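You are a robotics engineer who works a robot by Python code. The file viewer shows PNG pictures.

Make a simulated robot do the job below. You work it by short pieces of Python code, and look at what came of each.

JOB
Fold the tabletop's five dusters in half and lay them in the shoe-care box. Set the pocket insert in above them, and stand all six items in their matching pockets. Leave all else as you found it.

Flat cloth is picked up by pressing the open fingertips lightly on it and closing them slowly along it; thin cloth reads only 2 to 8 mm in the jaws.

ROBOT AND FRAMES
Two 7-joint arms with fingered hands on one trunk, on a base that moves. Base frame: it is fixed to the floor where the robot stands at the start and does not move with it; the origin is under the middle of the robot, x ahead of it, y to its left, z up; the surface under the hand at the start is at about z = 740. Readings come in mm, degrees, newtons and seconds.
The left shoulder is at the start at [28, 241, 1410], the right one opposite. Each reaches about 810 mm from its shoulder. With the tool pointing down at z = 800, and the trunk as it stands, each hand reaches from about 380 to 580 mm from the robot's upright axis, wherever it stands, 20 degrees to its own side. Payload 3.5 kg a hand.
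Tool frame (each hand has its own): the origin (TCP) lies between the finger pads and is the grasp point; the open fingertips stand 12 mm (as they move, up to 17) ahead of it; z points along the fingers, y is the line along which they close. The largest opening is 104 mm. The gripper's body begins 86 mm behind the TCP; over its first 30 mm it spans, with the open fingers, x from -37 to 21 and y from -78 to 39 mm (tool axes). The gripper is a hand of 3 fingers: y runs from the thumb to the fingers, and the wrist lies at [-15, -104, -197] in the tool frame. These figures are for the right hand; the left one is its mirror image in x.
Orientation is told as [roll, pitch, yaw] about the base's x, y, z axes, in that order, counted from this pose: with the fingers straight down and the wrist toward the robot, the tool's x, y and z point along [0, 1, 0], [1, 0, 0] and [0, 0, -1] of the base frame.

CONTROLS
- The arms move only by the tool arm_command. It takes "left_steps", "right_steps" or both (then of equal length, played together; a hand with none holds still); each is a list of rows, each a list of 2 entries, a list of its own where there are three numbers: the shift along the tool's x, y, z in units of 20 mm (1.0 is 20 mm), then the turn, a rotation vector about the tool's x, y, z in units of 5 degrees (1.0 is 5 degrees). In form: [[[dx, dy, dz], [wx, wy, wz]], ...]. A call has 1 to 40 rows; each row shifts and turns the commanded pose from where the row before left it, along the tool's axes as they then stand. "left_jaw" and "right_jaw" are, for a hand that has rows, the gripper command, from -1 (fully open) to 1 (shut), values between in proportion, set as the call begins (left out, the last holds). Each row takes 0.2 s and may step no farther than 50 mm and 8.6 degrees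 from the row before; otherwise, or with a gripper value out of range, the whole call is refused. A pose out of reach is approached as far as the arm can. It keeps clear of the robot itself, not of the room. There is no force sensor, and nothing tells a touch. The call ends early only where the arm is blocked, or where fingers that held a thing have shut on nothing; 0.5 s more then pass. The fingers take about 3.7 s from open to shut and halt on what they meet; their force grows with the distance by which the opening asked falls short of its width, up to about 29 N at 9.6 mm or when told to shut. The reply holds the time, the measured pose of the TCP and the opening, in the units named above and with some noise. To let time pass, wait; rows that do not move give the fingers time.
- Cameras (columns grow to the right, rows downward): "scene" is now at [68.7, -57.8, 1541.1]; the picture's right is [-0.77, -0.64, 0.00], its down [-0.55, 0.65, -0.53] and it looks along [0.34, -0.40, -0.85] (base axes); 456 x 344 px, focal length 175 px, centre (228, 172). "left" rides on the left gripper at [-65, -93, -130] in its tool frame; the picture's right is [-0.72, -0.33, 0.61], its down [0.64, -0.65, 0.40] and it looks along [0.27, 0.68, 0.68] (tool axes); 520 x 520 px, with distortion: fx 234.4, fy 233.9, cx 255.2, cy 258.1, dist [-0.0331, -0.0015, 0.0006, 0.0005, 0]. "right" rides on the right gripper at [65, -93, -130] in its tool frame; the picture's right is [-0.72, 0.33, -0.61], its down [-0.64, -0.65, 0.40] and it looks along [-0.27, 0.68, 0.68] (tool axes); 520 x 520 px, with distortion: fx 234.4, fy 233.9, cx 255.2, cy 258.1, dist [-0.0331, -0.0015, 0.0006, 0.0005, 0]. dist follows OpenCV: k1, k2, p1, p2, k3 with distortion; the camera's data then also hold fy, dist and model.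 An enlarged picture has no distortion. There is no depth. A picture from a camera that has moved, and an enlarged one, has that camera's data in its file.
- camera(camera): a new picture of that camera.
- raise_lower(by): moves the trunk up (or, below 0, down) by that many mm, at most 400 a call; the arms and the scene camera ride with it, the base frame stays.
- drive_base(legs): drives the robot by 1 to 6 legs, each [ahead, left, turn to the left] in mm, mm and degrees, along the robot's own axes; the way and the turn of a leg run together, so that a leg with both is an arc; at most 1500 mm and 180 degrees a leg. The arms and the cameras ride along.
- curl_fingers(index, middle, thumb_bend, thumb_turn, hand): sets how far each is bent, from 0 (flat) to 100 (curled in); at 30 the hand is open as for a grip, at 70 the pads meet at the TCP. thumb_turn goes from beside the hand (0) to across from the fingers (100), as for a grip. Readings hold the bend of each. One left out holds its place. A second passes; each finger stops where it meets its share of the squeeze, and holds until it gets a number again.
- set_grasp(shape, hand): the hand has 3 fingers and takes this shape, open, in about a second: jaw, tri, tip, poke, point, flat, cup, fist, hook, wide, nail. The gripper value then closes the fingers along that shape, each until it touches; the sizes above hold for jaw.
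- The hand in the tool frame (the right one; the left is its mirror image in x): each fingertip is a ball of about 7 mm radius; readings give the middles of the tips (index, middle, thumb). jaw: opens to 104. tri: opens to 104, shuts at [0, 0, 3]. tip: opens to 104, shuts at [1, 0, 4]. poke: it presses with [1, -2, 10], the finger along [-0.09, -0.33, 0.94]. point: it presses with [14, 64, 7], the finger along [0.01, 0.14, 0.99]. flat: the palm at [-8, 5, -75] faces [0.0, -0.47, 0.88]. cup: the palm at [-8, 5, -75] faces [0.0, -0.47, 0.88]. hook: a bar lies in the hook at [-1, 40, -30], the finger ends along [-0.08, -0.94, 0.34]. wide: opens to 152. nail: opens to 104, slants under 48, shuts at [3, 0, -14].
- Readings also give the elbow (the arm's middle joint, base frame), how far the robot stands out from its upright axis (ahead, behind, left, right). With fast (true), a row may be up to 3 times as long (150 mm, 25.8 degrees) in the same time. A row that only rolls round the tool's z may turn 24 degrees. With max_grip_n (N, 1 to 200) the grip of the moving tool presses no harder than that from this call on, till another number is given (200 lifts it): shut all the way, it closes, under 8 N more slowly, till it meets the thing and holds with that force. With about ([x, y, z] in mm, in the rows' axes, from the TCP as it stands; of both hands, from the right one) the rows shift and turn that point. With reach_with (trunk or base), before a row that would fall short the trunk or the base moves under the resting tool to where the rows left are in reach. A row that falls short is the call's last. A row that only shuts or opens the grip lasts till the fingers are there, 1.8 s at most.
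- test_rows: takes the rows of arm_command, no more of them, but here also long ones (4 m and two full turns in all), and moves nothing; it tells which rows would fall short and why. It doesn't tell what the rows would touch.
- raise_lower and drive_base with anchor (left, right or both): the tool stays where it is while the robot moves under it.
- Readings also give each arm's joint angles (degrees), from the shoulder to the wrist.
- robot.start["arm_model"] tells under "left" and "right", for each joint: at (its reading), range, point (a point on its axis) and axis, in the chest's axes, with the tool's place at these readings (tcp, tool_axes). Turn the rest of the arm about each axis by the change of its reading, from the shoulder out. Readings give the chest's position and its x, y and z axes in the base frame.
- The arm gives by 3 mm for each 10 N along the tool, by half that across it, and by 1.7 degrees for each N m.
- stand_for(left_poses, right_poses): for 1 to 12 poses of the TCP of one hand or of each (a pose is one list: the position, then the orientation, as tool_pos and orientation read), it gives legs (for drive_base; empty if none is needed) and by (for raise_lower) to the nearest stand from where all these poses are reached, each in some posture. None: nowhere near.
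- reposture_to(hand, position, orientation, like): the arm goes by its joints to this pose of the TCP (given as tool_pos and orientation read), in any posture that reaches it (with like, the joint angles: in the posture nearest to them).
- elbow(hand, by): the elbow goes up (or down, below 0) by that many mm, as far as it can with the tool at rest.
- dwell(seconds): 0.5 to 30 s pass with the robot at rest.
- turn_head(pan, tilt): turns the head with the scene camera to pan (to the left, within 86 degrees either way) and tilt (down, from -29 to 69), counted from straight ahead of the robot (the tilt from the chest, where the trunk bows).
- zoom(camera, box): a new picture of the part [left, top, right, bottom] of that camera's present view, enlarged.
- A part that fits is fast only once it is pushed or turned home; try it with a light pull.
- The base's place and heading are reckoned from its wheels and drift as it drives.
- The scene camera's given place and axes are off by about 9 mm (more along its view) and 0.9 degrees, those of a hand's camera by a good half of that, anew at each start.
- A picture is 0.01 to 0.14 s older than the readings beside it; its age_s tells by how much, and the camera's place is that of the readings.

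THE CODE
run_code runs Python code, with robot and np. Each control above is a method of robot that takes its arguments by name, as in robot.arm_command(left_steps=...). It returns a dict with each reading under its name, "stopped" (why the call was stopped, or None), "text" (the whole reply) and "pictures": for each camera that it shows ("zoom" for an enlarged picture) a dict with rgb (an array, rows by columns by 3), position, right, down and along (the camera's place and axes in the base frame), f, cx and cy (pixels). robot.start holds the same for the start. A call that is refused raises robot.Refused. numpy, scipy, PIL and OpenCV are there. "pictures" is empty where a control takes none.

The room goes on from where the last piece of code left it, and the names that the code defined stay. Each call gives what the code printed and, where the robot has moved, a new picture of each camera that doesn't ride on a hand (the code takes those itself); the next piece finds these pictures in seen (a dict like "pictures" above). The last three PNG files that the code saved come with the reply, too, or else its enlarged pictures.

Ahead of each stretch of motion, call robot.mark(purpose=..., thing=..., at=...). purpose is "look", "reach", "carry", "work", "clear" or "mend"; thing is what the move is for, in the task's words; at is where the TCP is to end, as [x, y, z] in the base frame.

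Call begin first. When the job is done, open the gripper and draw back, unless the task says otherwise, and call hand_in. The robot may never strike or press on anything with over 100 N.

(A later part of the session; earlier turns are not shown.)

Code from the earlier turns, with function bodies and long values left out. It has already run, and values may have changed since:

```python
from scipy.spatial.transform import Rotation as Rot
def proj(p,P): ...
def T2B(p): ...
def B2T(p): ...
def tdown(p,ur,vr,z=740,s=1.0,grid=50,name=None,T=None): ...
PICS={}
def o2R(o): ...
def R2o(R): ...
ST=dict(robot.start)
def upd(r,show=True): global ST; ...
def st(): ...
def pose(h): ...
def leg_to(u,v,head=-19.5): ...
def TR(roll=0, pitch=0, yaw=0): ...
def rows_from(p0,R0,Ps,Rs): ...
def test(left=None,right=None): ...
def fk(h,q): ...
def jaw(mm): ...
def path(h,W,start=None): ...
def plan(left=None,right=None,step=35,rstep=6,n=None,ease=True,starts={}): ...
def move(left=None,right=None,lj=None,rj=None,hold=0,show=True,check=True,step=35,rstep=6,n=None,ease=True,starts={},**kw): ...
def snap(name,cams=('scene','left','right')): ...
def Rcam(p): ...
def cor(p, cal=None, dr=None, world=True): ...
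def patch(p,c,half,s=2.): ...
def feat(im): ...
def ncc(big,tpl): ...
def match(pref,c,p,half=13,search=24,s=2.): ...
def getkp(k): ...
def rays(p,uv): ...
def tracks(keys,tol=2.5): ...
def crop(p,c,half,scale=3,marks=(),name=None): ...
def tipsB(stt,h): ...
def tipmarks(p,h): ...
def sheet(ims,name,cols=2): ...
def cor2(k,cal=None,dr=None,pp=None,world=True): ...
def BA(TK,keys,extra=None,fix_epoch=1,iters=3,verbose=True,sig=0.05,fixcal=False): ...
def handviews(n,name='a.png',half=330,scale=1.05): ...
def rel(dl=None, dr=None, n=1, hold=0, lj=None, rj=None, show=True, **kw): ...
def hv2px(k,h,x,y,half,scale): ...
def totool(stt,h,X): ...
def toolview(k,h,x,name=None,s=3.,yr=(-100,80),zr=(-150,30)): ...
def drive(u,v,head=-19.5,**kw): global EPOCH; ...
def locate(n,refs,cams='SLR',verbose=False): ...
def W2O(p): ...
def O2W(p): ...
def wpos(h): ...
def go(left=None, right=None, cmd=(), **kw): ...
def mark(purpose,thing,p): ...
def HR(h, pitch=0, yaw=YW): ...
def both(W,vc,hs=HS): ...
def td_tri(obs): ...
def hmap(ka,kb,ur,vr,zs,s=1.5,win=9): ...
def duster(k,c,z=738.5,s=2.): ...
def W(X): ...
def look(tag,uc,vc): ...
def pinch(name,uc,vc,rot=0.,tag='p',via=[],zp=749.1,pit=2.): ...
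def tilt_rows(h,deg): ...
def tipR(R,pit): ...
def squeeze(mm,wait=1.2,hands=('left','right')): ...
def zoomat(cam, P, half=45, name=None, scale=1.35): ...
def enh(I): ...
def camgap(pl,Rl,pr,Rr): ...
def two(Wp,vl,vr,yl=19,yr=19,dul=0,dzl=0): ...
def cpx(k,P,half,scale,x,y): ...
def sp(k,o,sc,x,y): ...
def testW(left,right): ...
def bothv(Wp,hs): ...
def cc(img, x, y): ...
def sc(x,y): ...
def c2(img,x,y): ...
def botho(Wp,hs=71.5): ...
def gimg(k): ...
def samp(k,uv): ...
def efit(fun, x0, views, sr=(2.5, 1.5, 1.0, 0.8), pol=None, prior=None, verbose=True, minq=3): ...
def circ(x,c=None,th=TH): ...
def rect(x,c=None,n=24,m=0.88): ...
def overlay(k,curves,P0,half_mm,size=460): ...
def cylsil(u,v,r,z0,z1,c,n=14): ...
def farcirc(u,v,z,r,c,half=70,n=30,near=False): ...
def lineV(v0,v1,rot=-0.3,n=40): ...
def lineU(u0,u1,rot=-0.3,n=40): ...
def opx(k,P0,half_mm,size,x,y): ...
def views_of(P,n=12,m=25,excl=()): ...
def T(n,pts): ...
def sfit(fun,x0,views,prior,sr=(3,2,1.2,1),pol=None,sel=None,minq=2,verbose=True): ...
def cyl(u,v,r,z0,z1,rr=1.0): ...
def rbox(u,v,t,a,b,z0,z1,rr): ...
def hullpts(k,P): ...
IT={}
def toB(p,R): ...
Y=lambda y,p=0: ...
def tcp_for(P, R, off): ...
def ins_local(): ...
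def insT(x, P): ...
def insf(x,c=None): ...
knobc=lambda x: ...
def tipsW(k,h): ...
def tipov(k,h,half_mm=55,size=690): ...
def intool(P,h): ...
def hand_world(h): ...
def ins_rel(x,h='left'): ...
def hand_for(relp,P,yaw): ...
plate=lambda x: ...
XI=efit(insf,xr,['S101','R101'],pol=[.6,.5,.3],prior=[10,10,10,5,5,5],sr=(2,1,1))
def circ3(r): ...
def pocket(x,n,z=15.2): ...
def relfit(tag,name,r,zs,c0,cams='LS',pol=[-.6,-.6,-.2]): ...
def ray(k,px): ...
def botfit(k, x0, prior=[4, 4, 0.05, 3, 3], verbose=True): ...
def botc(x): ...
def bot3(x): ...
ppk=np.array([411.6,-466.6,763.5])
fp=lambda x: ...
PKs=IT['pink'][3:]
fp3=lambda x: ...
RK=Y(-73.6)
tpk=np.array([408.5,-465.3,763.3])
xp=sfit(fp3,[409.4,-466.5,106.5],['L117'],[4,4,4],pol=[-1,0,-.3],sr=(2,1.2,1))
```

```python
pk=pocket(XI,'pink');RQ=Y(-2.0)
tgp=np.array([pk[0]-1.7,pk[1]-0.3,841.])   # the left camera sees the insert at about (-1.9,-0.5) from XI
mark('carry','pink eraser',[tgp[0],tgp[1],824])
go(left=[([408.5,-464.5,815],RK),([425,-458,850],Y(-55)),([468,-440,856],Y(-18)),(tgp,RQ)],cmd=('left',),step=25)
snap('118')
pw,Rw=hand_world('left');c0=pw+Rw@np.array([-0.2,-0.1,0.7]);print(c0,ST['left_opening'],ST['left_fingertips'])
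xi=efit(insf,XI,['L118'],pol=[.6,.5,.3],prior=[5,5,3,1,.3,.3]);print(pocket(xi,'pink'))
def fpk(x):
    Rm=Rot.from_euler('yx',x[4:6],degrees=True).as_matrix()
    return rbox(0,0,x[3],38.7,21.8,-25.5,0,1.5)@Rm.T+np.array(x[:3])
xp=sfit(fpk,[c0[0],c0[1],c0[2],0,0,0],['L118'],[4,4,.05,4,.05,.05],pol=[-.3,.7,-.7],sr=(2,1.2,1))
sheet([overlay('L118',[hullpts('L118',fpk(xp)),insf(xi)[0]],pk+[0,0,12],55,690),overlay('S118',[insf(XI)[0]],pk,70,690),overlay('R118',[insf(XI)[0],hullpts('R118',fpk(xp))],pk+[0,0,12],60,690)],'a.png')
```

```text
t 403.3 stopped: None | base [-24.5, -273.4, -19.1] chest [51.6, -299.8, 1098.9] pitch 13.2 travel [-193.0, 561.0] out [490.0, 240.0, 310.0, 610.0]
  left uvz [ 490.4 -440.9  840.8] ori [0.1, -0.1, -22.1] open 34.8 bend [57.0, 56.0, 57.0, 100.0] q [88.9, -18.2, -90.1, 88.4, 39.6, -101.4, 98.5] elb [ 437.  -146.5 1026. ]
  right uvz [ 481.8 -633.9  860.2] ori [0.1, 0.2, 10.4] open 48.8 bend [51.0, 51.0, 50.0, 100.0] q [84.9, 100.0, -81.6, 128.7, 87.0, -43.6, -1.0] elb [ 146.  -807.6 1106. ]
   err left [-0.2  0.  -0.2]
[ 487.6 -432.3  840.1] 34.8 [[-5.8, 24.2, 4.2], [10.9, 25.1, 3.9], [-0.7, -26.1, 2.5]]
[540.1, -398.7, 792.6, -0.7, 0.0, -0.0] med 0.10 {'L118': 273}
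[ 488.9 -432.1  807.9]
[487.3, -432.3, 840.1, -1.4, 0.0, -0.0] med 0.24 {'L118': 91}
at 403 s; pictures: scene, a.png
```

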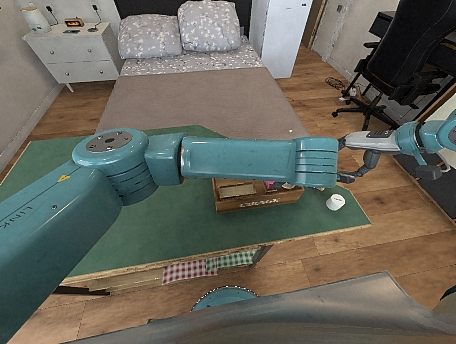

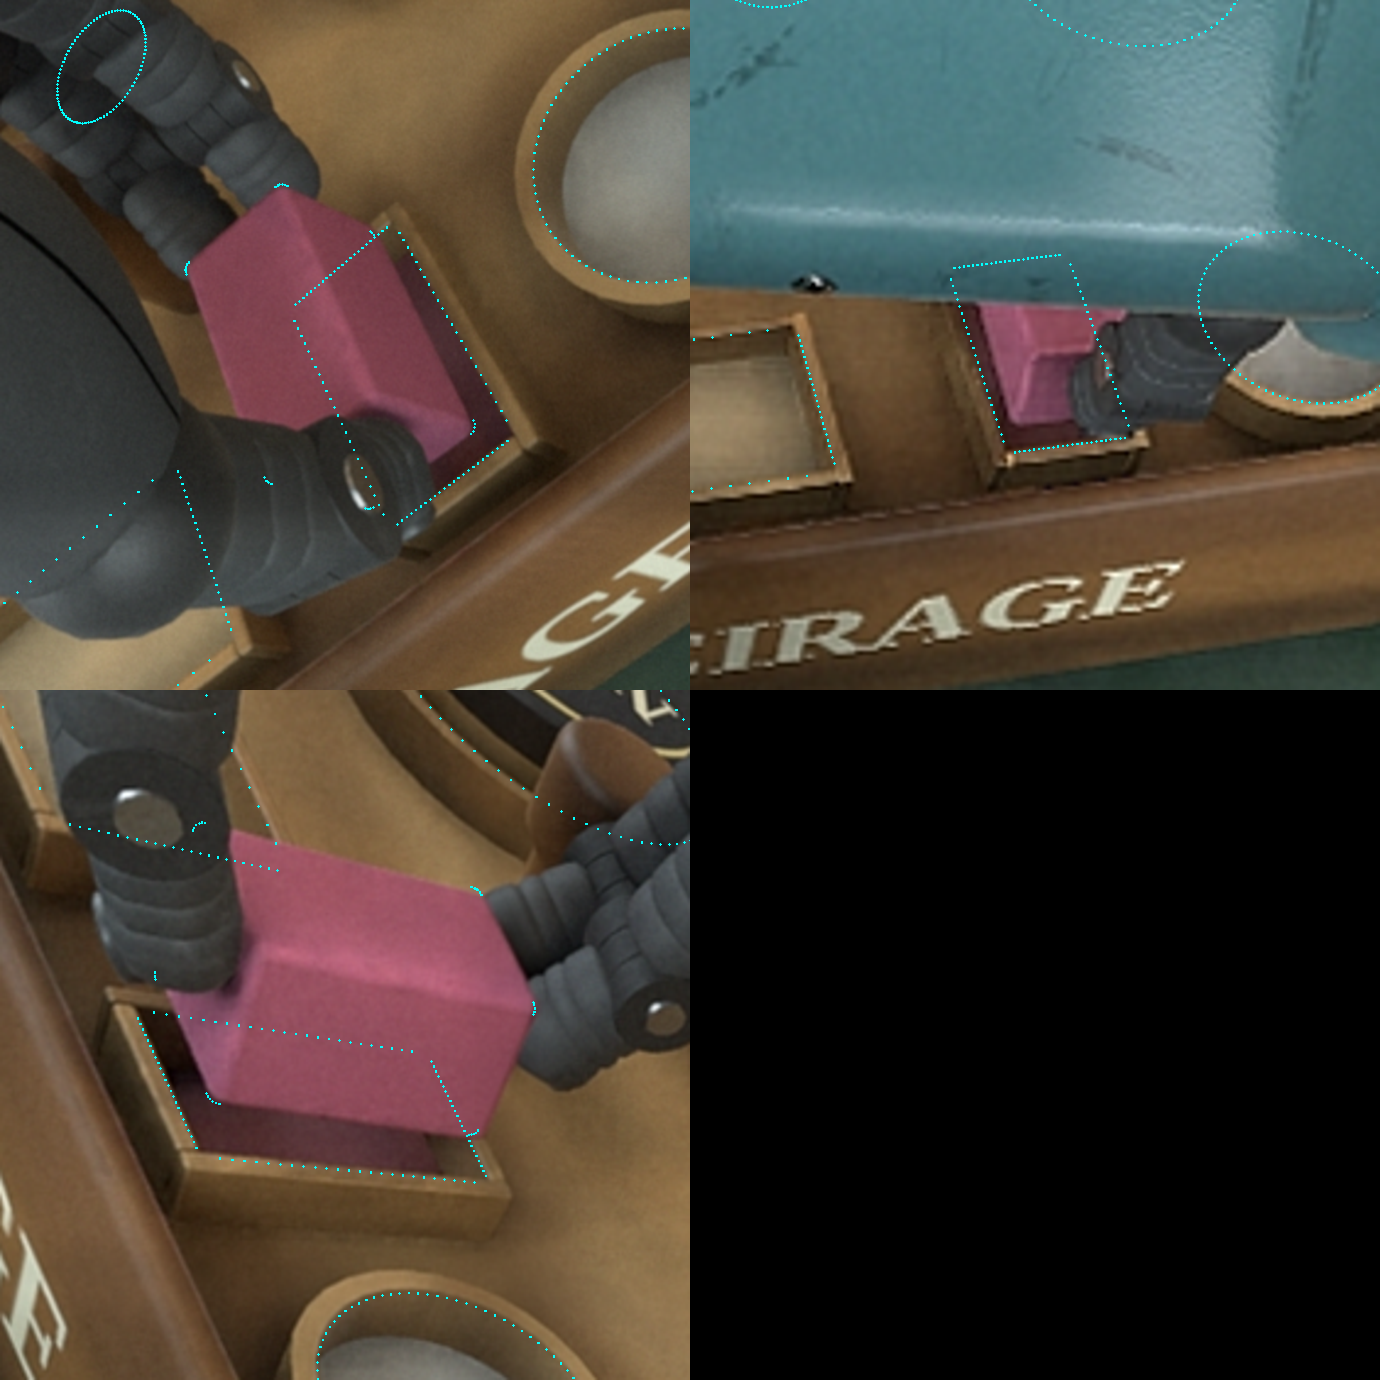

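```python
xr_=efit(insf,XI,['R118'],pol=[.6,.5,.3],prior=[5,5,3,1,.3,.3]);print(pocket(xr_,'pink'))
for k,xi_ in(('R118',xr_),('L118',xi)):
  for dz in(0,1):
    xq=sfit(fpk,[c0[0]+.5,c0[1],c0[2]+dz,-1,0,0],[k],[4,4,.05,4,2,2],pol=[-.3,.7,-.7],sr=(2,1.2,1),verbose=False)
    bot=np.array([0,0,-25.5])@Rot.from_euler('yx',xq[4:6],degrees=True).as_matrix().T+xq[:3]
    print(k,dz,np.round(xq,1),'bottom-pocket',np.round(bot-pocket(xi_,'pink'),1))
```

```text
[540.5, -398.3, 792.7, -0.8, 0.1, -0.0] med 0.17 {'R118': 372}
[ 489.3 -431.7  807.9]
R118 0 [ 487.8 -432.3  840.    -1.     0.    -0. ] bottom-pocket [-1.5 -0.7  6.6]
Traceback (most recent call last):
  File "code173", line 5, in <module>
    xq=sfit(fpk,[c0[0]+.5,c0[1],c0[2]+dz,-1,0,0],[k],[4,4,.05,4,2,2],pol=[-.3,.7,-.7],sr=(2,1.2,1),verbose=False)
  File "code128", line 10, in sfit
    hv=ConvexHull(p).vertices;h=p[hv];seg=np.roll(h,-1,0)-h;L=np.linalg.norm(seg,axis=1);cum=np.r_[0,np.cumsum(L)]
       ~~~~~~~~~~^^^
ValueError: Points cannot contain NaN
at 403 s; pictures: none, as the robot has not moved
```

```python
tg2=np.array([tgp[0]+1.4,tgp[1]+0.4,824.2])
go(left=[([tg2[0],tg2[1],837],Y(-1.7)),(tg2,Y(-1.7))],cmd=('left',),step=6)
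snap('119',('left','right'))
print(ST['left_opening'],ST['left_fingertips'])
sheet([overlay('L119',[],pk+[0,0,8],55,690),overlay('R119',[],pk+[0,0,8],60,690)],'a.png')
```

```text
t 404.8 stopped: None | base [-24.5, -273.4, -19.1] chest [51.6, -299.9, 1098.9] pitch 13.2 travel [-193.0, 561.0] out [490.0, 240.0, 310.0, 610.0]
  left uvz [ 492.3 -440.1  824.4] ori [0.1, -0.1, -21.5] open 36.0 bend [57.0, 57.0, 55.0, 100.0] q [87.2, -18.0, -91.7, 87.4, 38.1, -100.1, 99.1] elb [ 435.7 -145.9 1017. ]
  right uvz [ 481.8 -633.9  860.1] ori [0.1, 0.2, 10.4] open 48.8 bend [51.0, 51.0, 50.0, 100.0] q [84.8, 100.0, -81.6, 128.7, 87.0, -43.6, -1.0] elb [ 146.  -807.6 1106. ]
   err left [0.4 0.4 0.2]
36.0 [[-5.8, 24.2, 4.2], [11.0, 24.3, 4.0], [-1.8, -23.7, 3.1]]
at 405 s; pictures: scene, a.png
```

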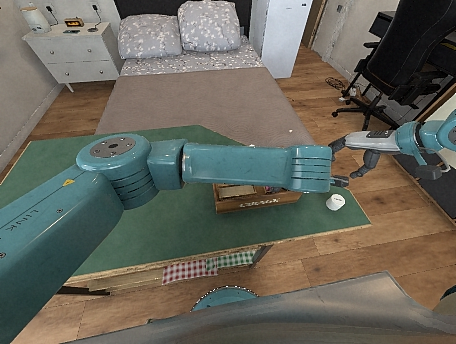

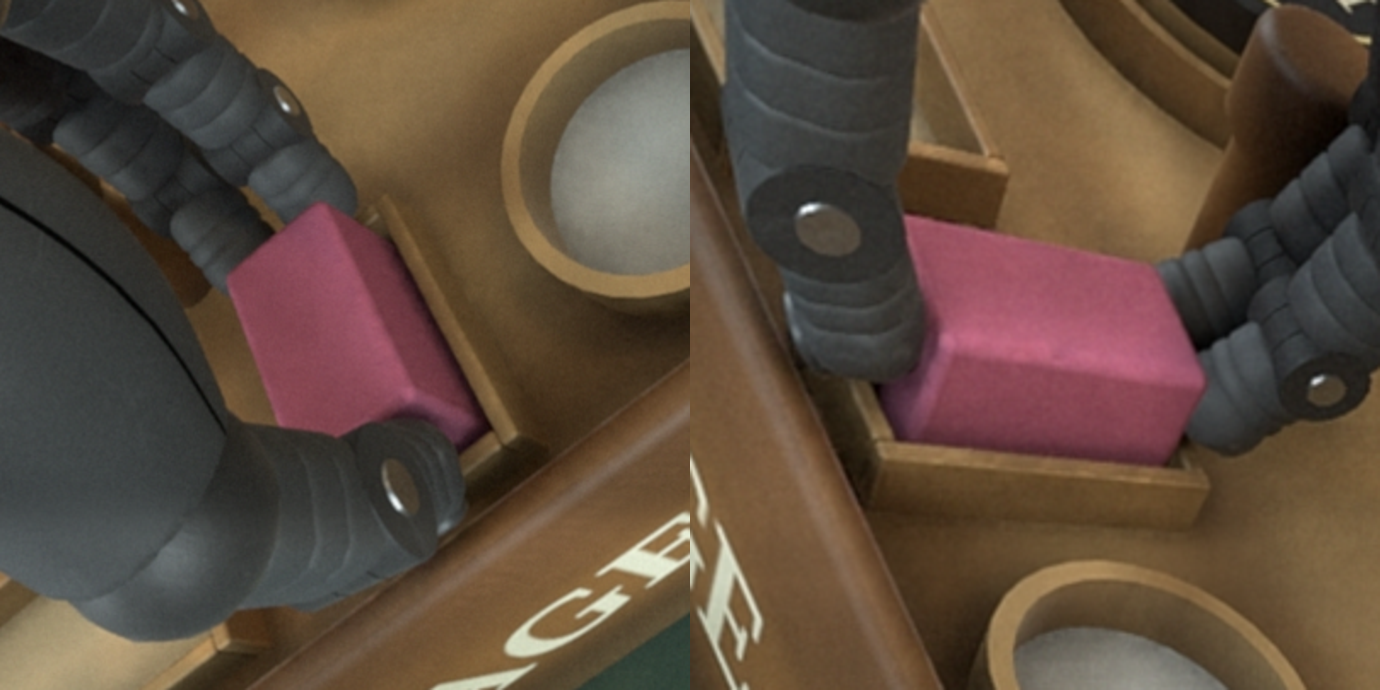

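```python
mark('clear','pink eraser',[tg2[0],tg2[1],950])
rel([0,0,0.01],None,lj=jaw(44),hold=1,show=False)
print(ST['left_opening'],ST['left_fingertips'])
go(left=[([tg2[0],tg2[1]-1,852],Y(-1.7))],step=15,show=False)
upd(robot.raise_lower(by=100,anchor='right'))
print(wpos('left'),wpos('right'))
R25=Y(25)
pj=np.array([424.2,-629.1,770.])
tj=tcp_for(pj,R25,[-2.2,0,0]);print(tj)
Lp=[([490,-380,950],Y(-4)),([480,-270,940],Y(-8)),([470,-170,925],Y(-10)),([460,-90,910],Y(-10))]
Rp=[([460,-628,850],Y(28)),([435,-628,832],Y(26)),([tj[0]+1,tj[1],812],R25),([tj[0],tj[1],797],R25)]
print(testW(Lp,Rp))
print(testW(None,[(tj,R25),([430,-610,860],R25),([488,-484,850],Y(15)),([488,-484,829],Y(15))]))
```

```text
42.8 [[-6.5, 27.6, 4.1], [11.5, 29.4, 3.9], [-1.0, -28.4, 3.2]]
t 409.1 stopped: None | base [-24.5, -273.4, -19.1] chest [19.0, -288.3, 1199.3] pitch 7.6 travel [-293.0, 461.0] out [490.0, 240.0, 310.0, 600.0]
  left uvz [ 491.1 -441.2  950.9] ori [0.1, 0.1, -21.6] open 44.0 bend [53.0, 53.0, 51.0, 100.0] q [62.3, -21.9, -69.1, 82.5, 10.0, -107.7, 71.9] elb [ 359.8 -162.2 1049. ]
  right uvz [ 481.8 -633.8  859.2] ori [0.1, 0.2, 10.4] open 48.8 bend [51.0, 51.0, 50.0, 100.0] q [75.3, 87.5, -95.6, 115.9, 74.4, -28.9, 2.8] elb [ 170.9 -806.2 1178. ]
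[ 488.4 -432.4  950.9] [ 480.5 -625.1  859.2]
[ 423.3 -627.1  770. ]
every row is in reach
every row is in reach
at 409 s; pictures: scene
```

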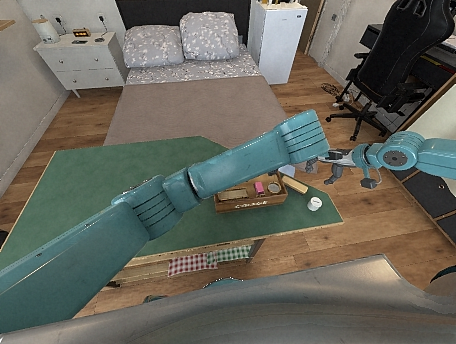

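```python
tj=tcp_for(pj,R25,[-3.0,0.3,0])
mark('reach','white cream jar',tj)
Lp=[([488,-360,950],Y(-5)),([475,-240,940],Y(-9)),([460,-130,925],Y(-12)),([450,-50,915],Y(-12))]
Rp=[([460,-627,850],Y(28)),([435,-627,832],Y(26)),([tj[0]+1,tj[1],812],R25),([tj[0],tj[1],797],R25)]
go(left=Lp,right=Rp,rj=jaw(48))
snap('120',('scene','right'))
xj=efit(circ,[424.2,-629.1,773.5,16.5],['R120'],pol=[0,.3,1],prior=[4,4,.05,2])
print('ring in tool',intool(xj[:3],'right'))
xjs=efit(circ,[424.2,-629.1,773.5,xj[3]],['S120'],pol=[0,.3,1],prior=[4,4,.05,2])
sheet([overlay('R120',[circ(xj)[0],circ([xj[0],xj[1],737.5,19])[0]],pj,60,690),overlay('S120',[insf(XI)[0]],[510,-450,800],190,690)],'a.png')
```

```text
t 412.2 stopped: None | base [-24.5, -273.4, -19.1] chest [19.0, -288.2, 1198.9] pitch 7.6 travel [-293.0, 461.0] out [460.0, 240.0, 570.0, 600.0]
  left uvz [457.3 -58.7 915.5] ori [-0.4, -0.1, -32.1] open 44.0 bend [53.0, 53.0, 52.0, 100.0] q [67.4, 67.1, -79.3, 142.9, 35.4, -72.5, 68.2] elb [ 261.2  242.1 1129. ]
  right uvz [ 424.4 -634.5  797.4] ori [0.0, -0.4, 4.8] open 48.0 bend [52.0, 52.0, 50.0, 100.0] q [67.4, 89.7, -105.1, 120.0, 32.2, -18.2, 41.9] elb [ 155.4 -807.4 1175. ]
   err left [ 1.8 -0.2  0.5]
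   err right [0.5 0.3 0.4]
[424.1, -629.6, 773.5, 15.9] med 0.05 {'R120': 82}
ring in tool [-3.5 -0.7 23.9]
[424.5, -628.4, 773.5, 16.4] med 0.28 {'S120': 86}
at 412 s; pictures: scene, a.png
```

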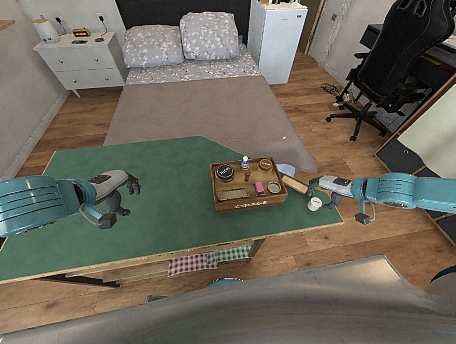

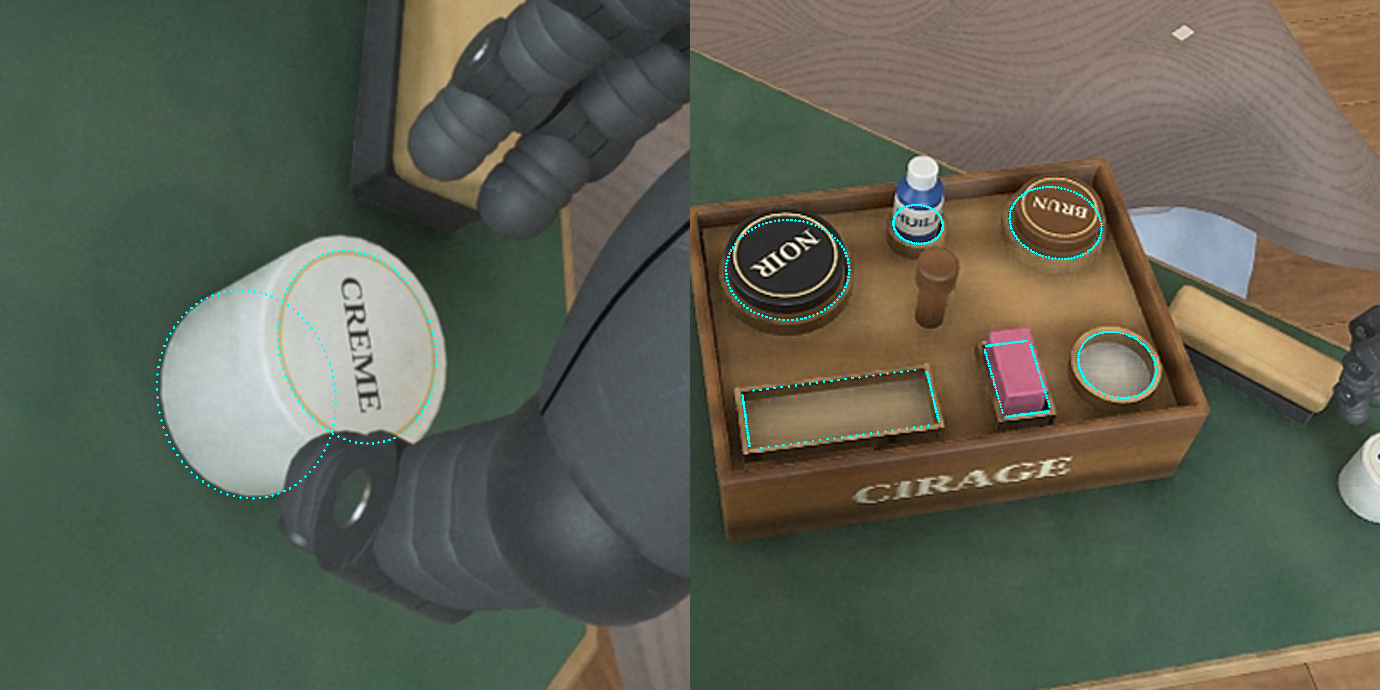

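```python
tj2=tj+[-1.2,-0.2,0]
go(right=[([tj2[0],tj2[1],788],R25),(tj2,R25)],step=12,cmd=('right',))
rel(None,[0,0,0.01],rj=jaw(29),hold=3,max_grip_n=12)
snap('121',('right',))
xj=efit(circ,[424.1,-629.6,773.5,15.9],['R121'],pol=[0,.3,1],prior=[4,4,.05,.3])
oj=intool(xj[:3],'right');print('ring in tool',oj)
sheet([overlay('R121',[circ(xj)[0],circ([xj[0],xj[1],737.5,18.7])[0]],pj,55,690)],'a.png',1)
```

```text
t 413.5 stopped: None | base [-24.5, -273.4, -19.1] chest [19.0, -288.2, 1198.9] pitch 7.6 travel [-293.0, 461.0] out [460.0, 240.0, 570.0, 600.0]
  left uvz [457.4 -59.2 915.4] ori [-0.3, 0.0, -32.1] open 44.0 bend [53.0, 53.0, 52.0, 100.0] q [67.4, 66.9, -79.3, 142.9, 35.4, -72.7, 68.3] elb [ 261.5  241.1 1128. ]
  right uvz [ 423.1 -634.3  771. ] ori [0.1, -0.4, 4.8] open 48.0 bend [52.0, 52.0, 50.0, 100.0] q [63.6, 86.3, -105.5, 116.2, 19.3, -15.9, 54.1] elb [ 168.4 -805.  1163. ]
   err right [0.3 0.8 1. ]
t 415.6 stopped: None | base [-24.5, -273.4, -19.1] chest [19.0, -288.2, 1198.9] pitch 7.6 travel [-293.0, 461.0] out [460.0, 240.0, 570.0, 600.0]
  left uvz [457.4 -59.1 915.4] ori [-0.3, 0.0, -32.1] open 44.0 bend [53.0, 53.0, 52.0, 100.0] q [67.4, 66.9, -79.3, 142.9, 35.4, -72.7, 68.3] elb [ 261.5  241.1 1128. ]
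  right uvz [ 423.1 -634.3  771.3] ori [0.0, -0.4, 4.8] open 32.4 bend [59.0, 59.0, 56.0, 100.0] q [63.6, 86.3, -105.5, 116.3, 19.4, -16.0, 53.9] elb [ 168.4 -805.  1164. ]
  tips [[-5.8, 28.9, 3.9], [11.5, 29.4, 3.9], [-0.3, -29.9, 3.2]] [[5.6, 20.6, 3.8], [-10.8, 22.3, 2.9], [-0.3, -26.3, 2.7]]
[422.5, -630.4, 773.5, 15.9] med 0.06 {'R121': 74}
ring in tool [-4.2 -1.2 -2.2]
at 416 s; pictures: scene, a.png
```

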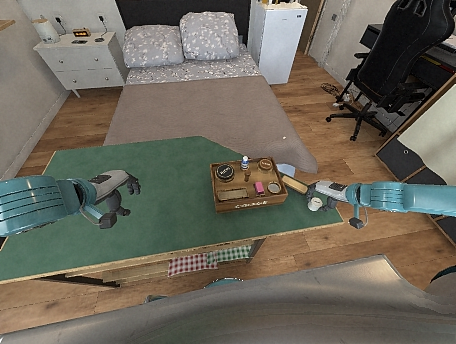

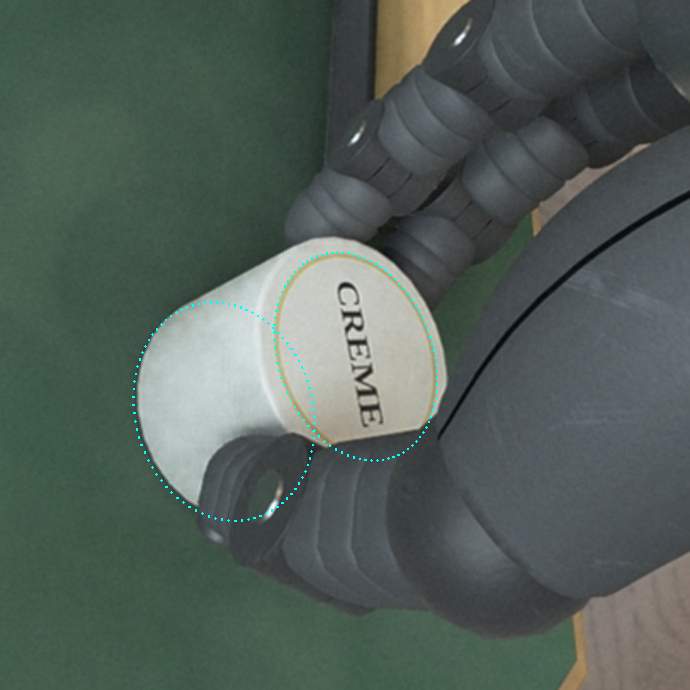

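```python
pk=pocket(XI,'white');R15=Y(15)
tgj=tcp_for([pk[0]-.2,pk[1]+.3,815+36.5],R15,oj);print(tgj)
mark('carry','white cream jar',[tgj[0],tgj[1],831.6])
go(right=[([tj2[0],tj2[1]+1,812],R25),([438,-585,856],Y(22)),([478,-505,861],Y(16)),(tgj,R15)],cmd=('right',),step=25)
snap('122',('scene','right'))
pw,Rw=hand_world('right');c0=pw+Rw@oj;print(c0,ST['right_opening'],ST['right_fingertips'])
relfit('122','white',15.9,[c0[2],c0[2]+1],c0,cams='RS',pol=[0,.3,1])
xi=efit(insf,XI,['R122'],pol=[.6,.5,.3],prior=[5,5,3,1,.3,.3]);print(pocket(xi,'white'))
cv=[circ([*c0,15.9])[0],circ([c0[0],c0[1],c0[2]-36,18.5])[0]]
sheet([overlay('R122',cv+[insf(xi)[0]],pk+[0,0,15],55,690),overlay('S122',cv+[insf(XI)[0]],pk+[0,0,15],70,690)],'a.png')
```

```text
[ 488.7 -481.3  849.3]
t 418.3 stopped: None | base [-24.5, -273.4, -19.1] chest [18.8, -288.1, 1199.7] pitch 7.6 travel [-293.0, 461.0] out [490.0, 240.0, 570.0, 570.0]
  left uvz [457.4 -59.2 915.5] ori [-0.3, 0.0, -32.1] open 44.0 bend [53.0, 53.0, 52.0, 100.0] q [67.3, 66.9, -79.4, 142.8, 35.3, -72.6, 68.3] elb [ 261.5  241.1 1129. ]
  right uvz [ 491.8 -489.8  850.5] ori [0.0, 0.0, -4.8] open 31.2 bend [59.0, 58.0, 57.0, 100.0] q [72.5, 65.2, -95.4, 129.2, 28.2, -56.6, 68.0] elb [ 269.8 -768.  1130. ]
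   err right [0.7 0.2 1.2]
[ 489.4 -485.4  852.7] 31.2 [[5.6, 20.6, 3.8], [-11.5, 21.5, 3.9], [0.1, -25.1, 3.0]]
R122 z 852.7079188783978 ring-pocket [0.6 0.3] r 15.5 ins [ 540.4 -398.1  792.9   -0.7]
R122 z 853.7079188783978 ring-pocket [-0.2  0.7] r 15.4 ins [ 540.4 -398.1  792.9   -0.7]
S122 z 852.7079188783978 ring-pocket [0.3 1. ] r 16.1 ins [ 541.  -397.9  792.3   -0.7]
S122 z 853.7079188783978 ring-pocket [-0.3  1.4] r 16.1 ins [ 541.  -397.9  792.3   -0.7]
[540.4, -398.1, 792.9, -0.7, 0.1, 0.0] med 0.11 {'R122': 345}
[ 488.6 -485.6  808.1]
at 418 s; pictures: scene, a.png
```

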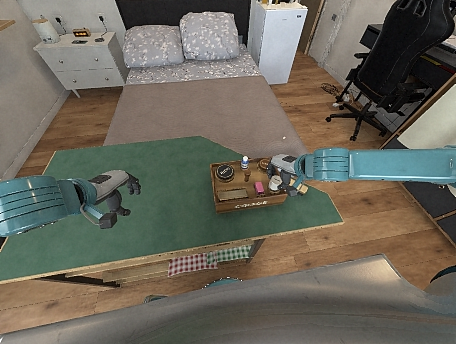

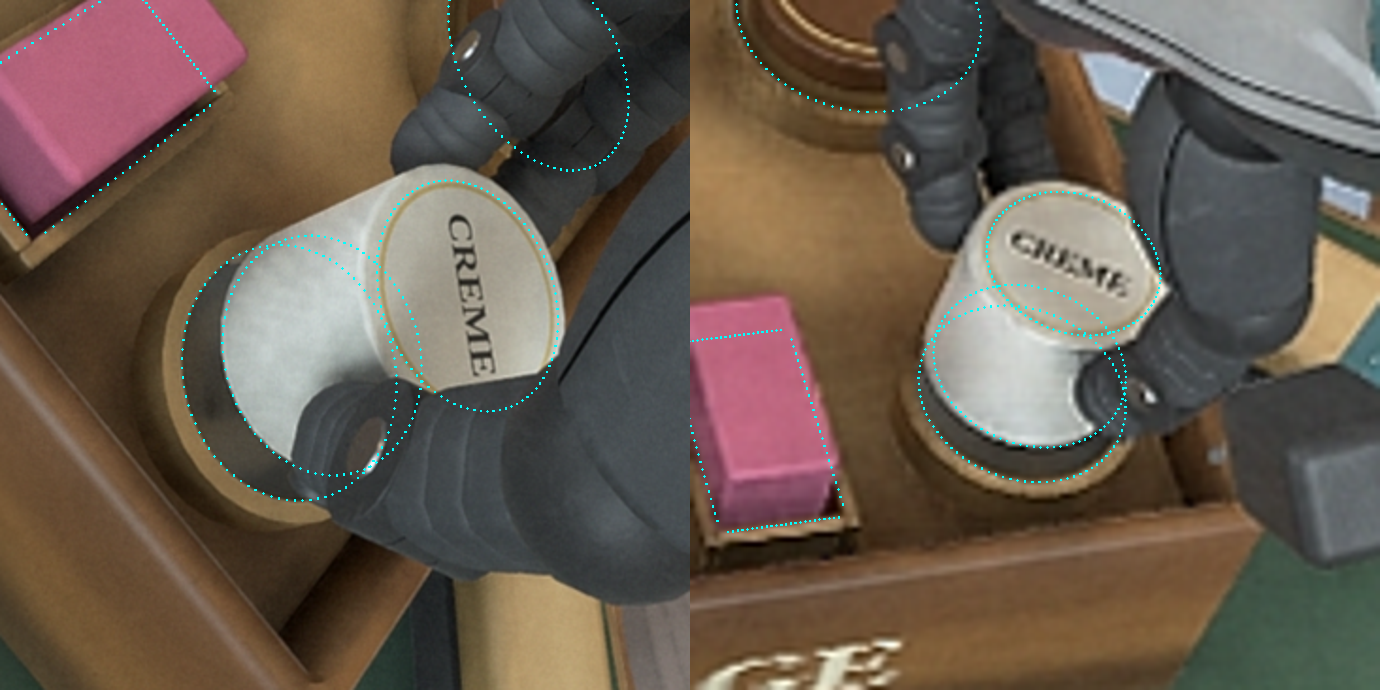

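```python
tg2=np.array([tgj[0]-0.5,tgj[1]-0.5,830.8])
go(right=[([tg2[0],tg2[1],845],R15),(tg2,R15)],cmd=('right',),step=6)
snap('123',('scene','right'))
pw,Rw=hand_world('right');c0=pw+Rw@oj;print(c0,ST['right_opening'],ST['right_fingertips'])
relfit('123','white',15.9,[c0[2],c0[2]+1],c0,cams='RS',pol=[0,.3,1])
br=IT['brush']
fb=lambda x:rbox(x[0],x[1],x[2],*br[3:])
sheet([overlay('R123',[],pk+[0,0,15],55,690),overlay('S123',[],pk+[0,0,15],70,690),overlay('S120',[hullpts('S120',fb(br))],[br[0],br[1],755],80,690),overlay('R116',[hullpts('R116',fb(br))],[br[0],br[1],755],80,690)],'a.png')
```

```text
t 420.0 stopped: None | base [-24.5, -273.4, -19.1] chest [18.8, -288.1, 1199.7] pitch 7.6 travel [-293.0, 461.0] out [490.0, 240.0, 570.0, 560.0]
  left uvz [457.3 -59.  915.4] ori [-0.3, 0.0, -32.1] open 44.0 bend [53.0, 53.0, 52.0, 100.0] q [67.3, 66.9, -79.4, 142.8, 35.3, -72.6, 68.3] elb [ 261.5  241.1 1129. ]
  right uvz [ 491.  -490.2  832.7] ori [0.0, 0.0, -5.2] open 30.0 bend [59.0, 58.0, 57.0, 100.0] q [69.8, 64.2, -95.7, 127.2, 24.9, -55.4, 69.6] elb [ 271.1 -765.4 1121. ]
   err right [0.4 0.3 1.9]
[ 488.6 -485.8  834.9] 30.0 [[5.6, 20.6, 3.8], [-11.5, 21.5, 3.9], [-0.3, -26.4, 2.2]]
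R123 z 834.9079188783978 ring-pocket [-0.2 -0.2] r 15.9 ins [ 540.6 -398.1  792.7   -0.7]
R123 z 835.9079188783978 ring-pocket [-1.1  0.2] r 15.7 ins [ 540.6 -398.1  792.7   -0.7]
S123 z 834.9079188783978 ring-pocket [-0.6  0.6] r 16.3 ins [ 541.1 -397.8  792.2   -0.7]
S123 z 835.9079188783978 ring-pocket [-1.2  1.1] r 16.2 ins [ 541.1 -397.8  792.2   -0.7]
at 420 s; pictures: scene, a.png
```

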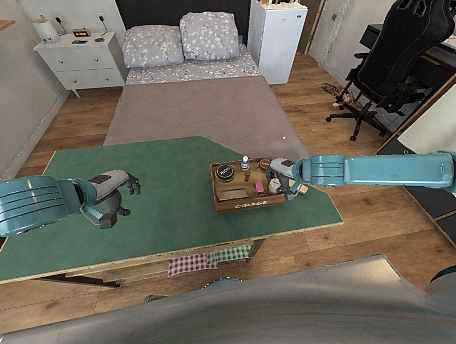

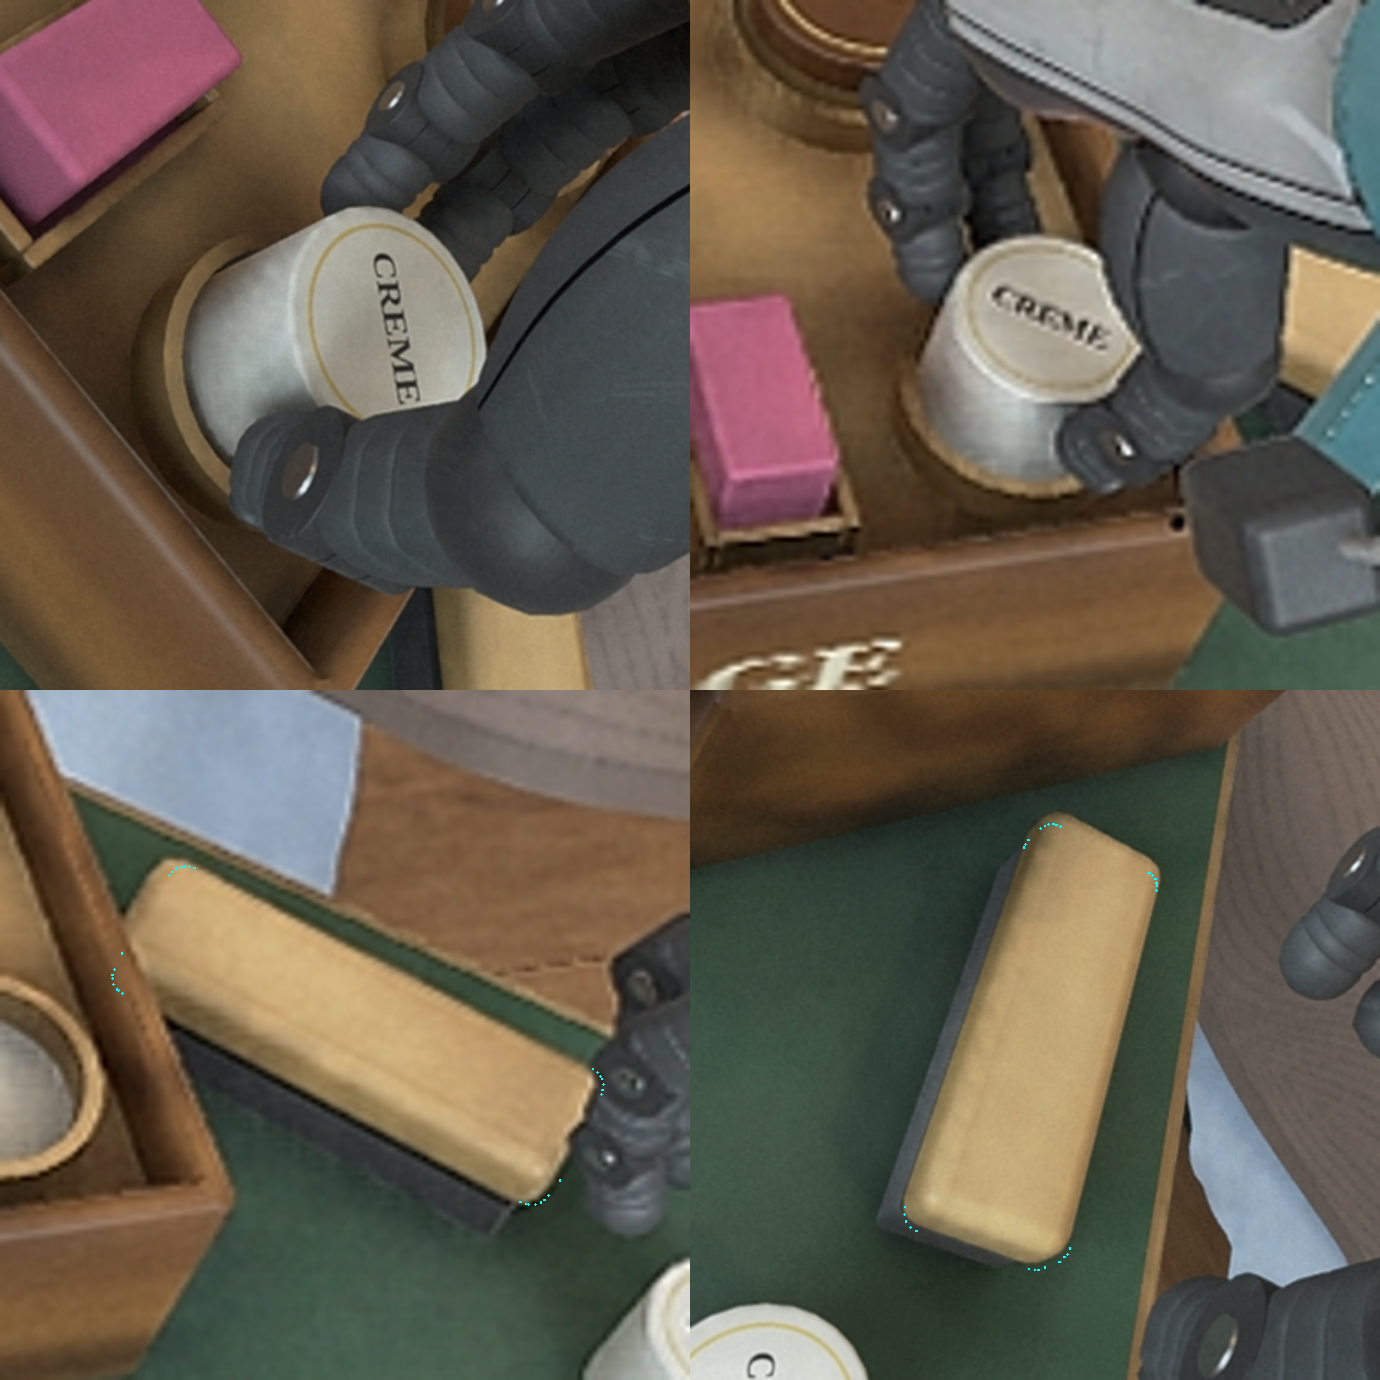

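```python
def sfit_(fun,x0,views,prior,**kw):
    rng=np.random.default_rng(0)
    for i in range(6):
        try: return sfit(fun,np.array(x0,float)+(0 if i==0 else rng.normal(size=len(x0))*np.minimum(prior,1)*0.1),views,prior,**kw)
        except ValueError: pass
    raise RuntimeError('fit failed')
fb8=lambda x:rbox(*x)
for v in (['R116'],['R116','S115','S120','R120']):
    xbr=sfit_(fb8,br,v,[4,4,3,2,2,.3,.3,.5],pol=[-.8,-.5,0],sr=(3,2,1.2,1))
Rk=Y(xbr[2]-90)
tbr=tcp_for([xbr[0],xbr[1],765],Rk,[2.0,0,0]);print(tbr)
pk=pocket(XI,'brush')
print(testW(None,[([tg2[0],tg2[1],870],R15),([500,-560,860],Y(-20)),([tbr[0],tbr[1],800],Rk),(tbr,Rk),([tbr[0],tbr[1],860],Rk),([470,-480,890],Y(-25)),([487,-340,860],Y(-1)),([487,-340,825],Y(-1))]))
print([ (k, np.round(hand_world('right')[0])) for k in ['now']])
ks=[k for k in PICS if k[0]=='R' and k[1:].isdigit() and int(k[1:])>=109];print(ks)
sheet([overlay(k,[hullpts(k,fb8(xbr))],[br[0],br[1],755],75,690) for k in ['R116','R120']],'a.png')
```

```text
[513.2, -585.8, 45.7, 99.6, 32.4, 751.6, 767.5, 4.3] med 0.08 {'R116': 120}
[513.6, -585.7, 45.2, 100.5, 32.9, 751.5, 766.9, 4.9] med 0.15 {'R116': 120, 'S115': 109, 'S120': 105, 'R120': 104}
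[ 512.2 -587.1  765. ]
every row is in reach
[('now', array([ 489., -481.,  833.]))]
['R109', 'R111', 'R112', 'R113', 'R114', 'R115', 'R116', 'R117', 'R118', 'R119', 'R120', 'R121', 'R122', 'R123']
at 420 s; pictures: scene, a.png
```

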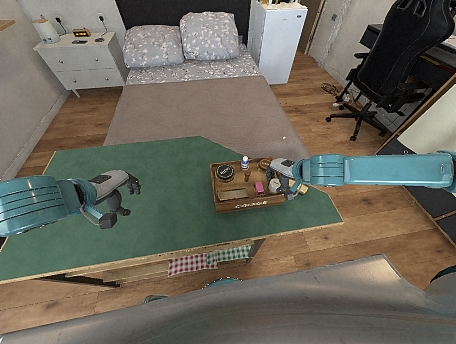

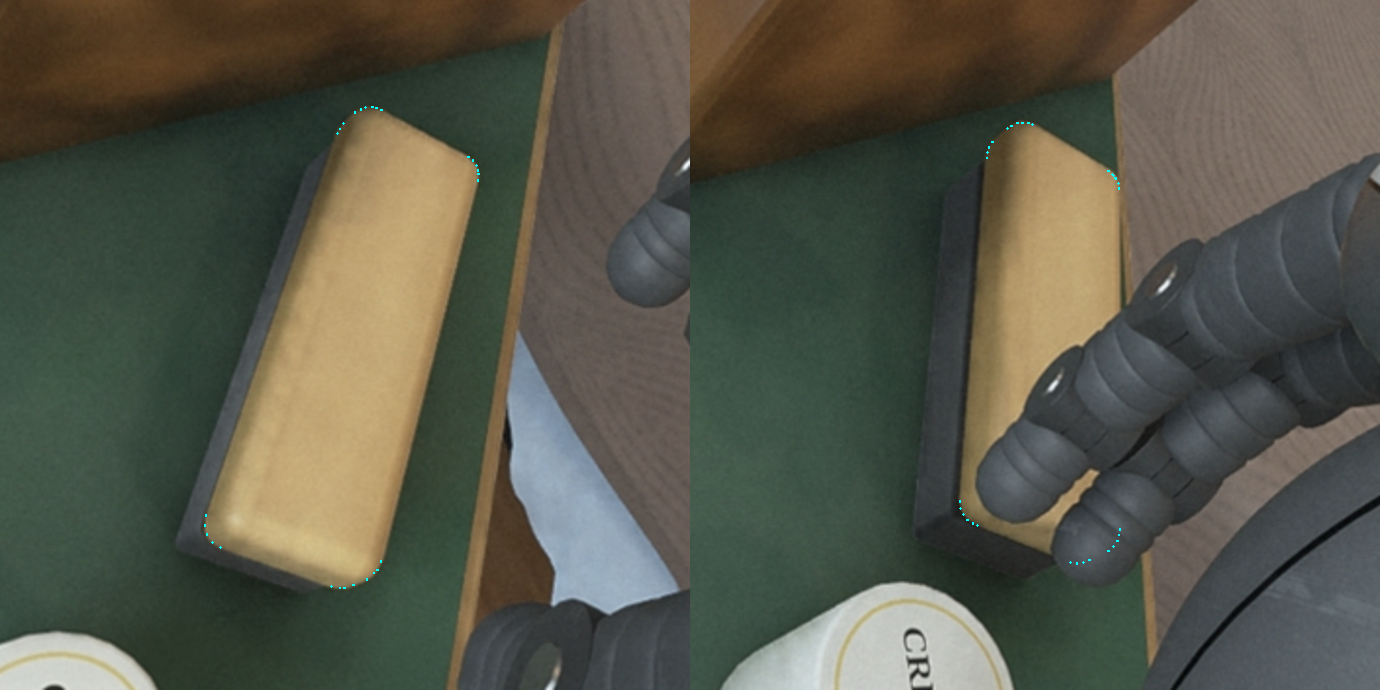

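```python
mark('clear','white cream jar',[tg2[0],tg2[1],862])
rel(None,[0,0,0.01],rj=jaw(44),hold=1,show=False)
print(ST['right_opening'],ST['right_fingertips'])
go(right=[([tg2[0],tg2[1],862],R15)],step=15,show=False)
Rk=Y(-44.6)
tbr=tcp_for([513.5,-585.7,765],Rk,[2.5,0,0]);print(tbr)
mark('reach','shoe brush',tbr)
go(right=[([497,-535,864],Y(-10)),([509,-580,842],Y(-38)),([tbr[0],tbr[1],812],Rk),([tbr[0],tbr[1],793],Rk)],cmd=('right',),rj=jaw(46))
snap('124',('scene','right'))
BS=[100.2,32.7,751.6,767.1,4.6]
fb3=lambda x:rbox(x[0],x[1],x[2],*BS)
x3=sfit_(fb3,[513.5,-585.7,45.4],['R124'],[4,4,3],pol=[-.8,-.5,0])
print('in tool',intool([x3[0],x3[1],760],'right'))
sheet([overlay('R124',[hullpts('R124',fb3(x3))],[x3[0],x3[1],760],80,690),overlay('S124',[insf(XI)[0]],[510,-480,800],170,690)],'a.png')
```

```text
43.2 [[6.2, 28.9, 4.6], [-11.1, 30.2, 4.7], [0.0, -29.3, 2.9]]
[ 511.7 -587.5  765. ]
t 425.9 stopped: None | base [-24.5, -273.4, -19.1] chest [18.7, -288.1, 1199.8] pitch 7.6 travel [-293.0, 461.0] out [500.0, 240.0, 570.0, 550.0]
  left uvz [457.4 -59.1 915.4] ori [-0.3, 0.0, -32.1] open 44.0 bend [53.0, 53.0, 52.0, 100.0] q [67.3, 66.9, -79.4, 142.8, 35.2, -72.6, 68.3] elb [ 261.5  241.1 1129. ]
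  right uvz [ 514.  -596.6  793.4] ori [0.3, -0.1, -64.2] open 44.8 bend [52.0, 53.0, 53.0, 100.0] q [64.1, 58.8, -91.9, 114.9, 24.4, -83.7, 114.7] elb [ 283.4 -749.4 1097. ]
   err right [ 0.7 -0.2  0.4]
[512.2, -586.7, 46.7] med 0.27 {'R124': 87}
in tool [ 0.4 -0.9 33.4]
at 426 s; pictures: scene, a.png
```

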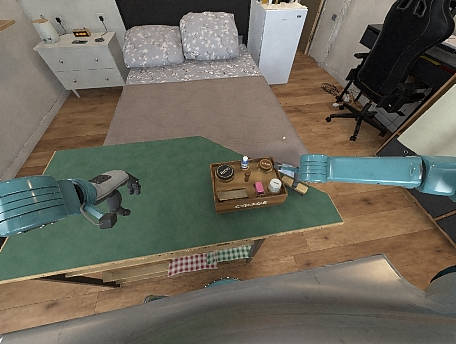

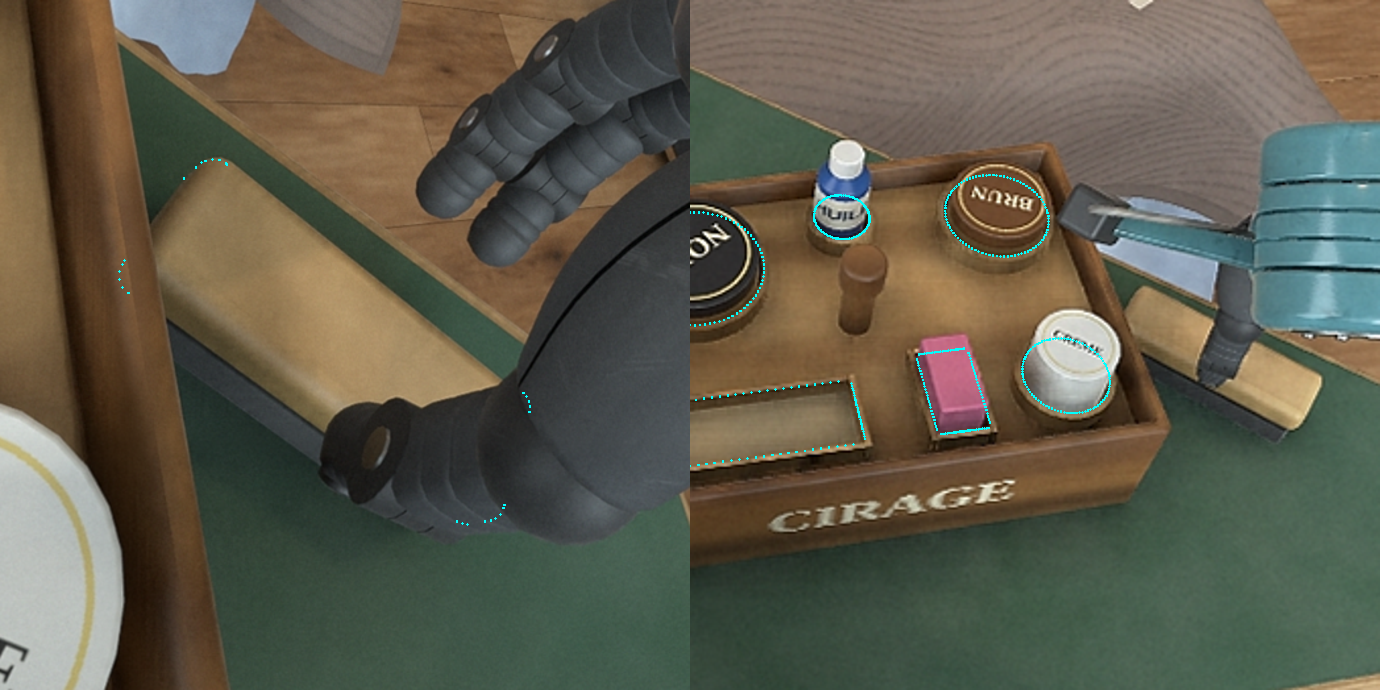

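```python
Rk=Y(-44.3)
tb2=tbr+[-0.8,0.6,-0.3]
go(right=[([tb2[0],tb2[1],782],Rk),(tb2,Rk)],step=12,cmd=('right',))
rel(None,[0,0,0.01],rj=jaw(26),hold=3,max_grip_n=12)
snap('125',('scene','right'))
x3=sfit_(fb3,[512.8,-586.2,46],['R125'],[4,4,3],pol=[-.8,-.5,0])
print('in tool',intool([x3[0],x3[1],760],'right'))
sheet([overlay('R125',[hullpts('R125',fb3(x3))],[x3[0],x3[1],760],80,690),overlay('S125',[insf(XI)[0]],[510,-530,800],120,690)],'a.png')
```

```text
t 427.4 stopped: None | base [-24.5, -273.4, -19.1] chest [18.8, -288.1, 1199.7] pitch 7.6 travel [-293.0, 461.0] out [500.0, 240.0, 570.0, 540.0]
  left uvz [457.4 -59.1 915.4] ori [-0.3, 0.0, -32.1] open 44.0 bend [53.0, 53.0, 52.0, 100.0] q [67.3, 66.9, -79.4, 142.8, 35.2, -72.6, 68.3] elb [ 261.5  241.1 1129. ]
  right uvz [ 512.8 -595.6  765.4] ori [0.3, -0.1, -64.2] open 44.8 bend [52.0, 53.0, 53.0, 100.0] q [61.0, 56.7, -92.6, 110.9, 21.4, -81.1, 116.2] elb [ 285.2 -742.4 1083. ]
   err right [0.3 0.3 0.7]
t 429.3 stopped: None | base [-24.5, -273.4, -19.1] chest [18.8, -288.1, 1199.7] pitch 7.6 travel [-293.0, 461.0] out [490.0, 240.0, 570.0, 540.0]
  left uvz [457.4 -59.1 915.4] ori [-0.3, 0.0, -32.1] open 44.0 bend [53.0, 53.0, 52.0, 100.0] q [67.3, 66.9, -79.4, 142.8, 35.2, -72.6, 68.3] elb [ 261.5  241.1 1129. ]
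  right uvz [ 512.9 -595.8  765.5] ori [0.3, -0.2, -64.2] open 26.4 bend [60.0, 60.0, 58.0, 100.0] q [61.0, 56.7, -92.6, 110.9, 21.4, -81.1, 116.3] elb [ 285.2 -742.4 1083. ]
  tips [[-5.8, 28.9, 3.9], [11.5, 29.4, 3.9], [-0.3, -29.9, 3.2]] [[5.8, 19.8, 3.4], [-11.5, 20.2, 4.1], [-0.1, -22.9, 2.8]]
[512.6, -587.1, 47.4] med 0.39 {'R125': 67}
in tool [0.7 1.2 5.5]
at 429 s; pictures: scene, a.png
```

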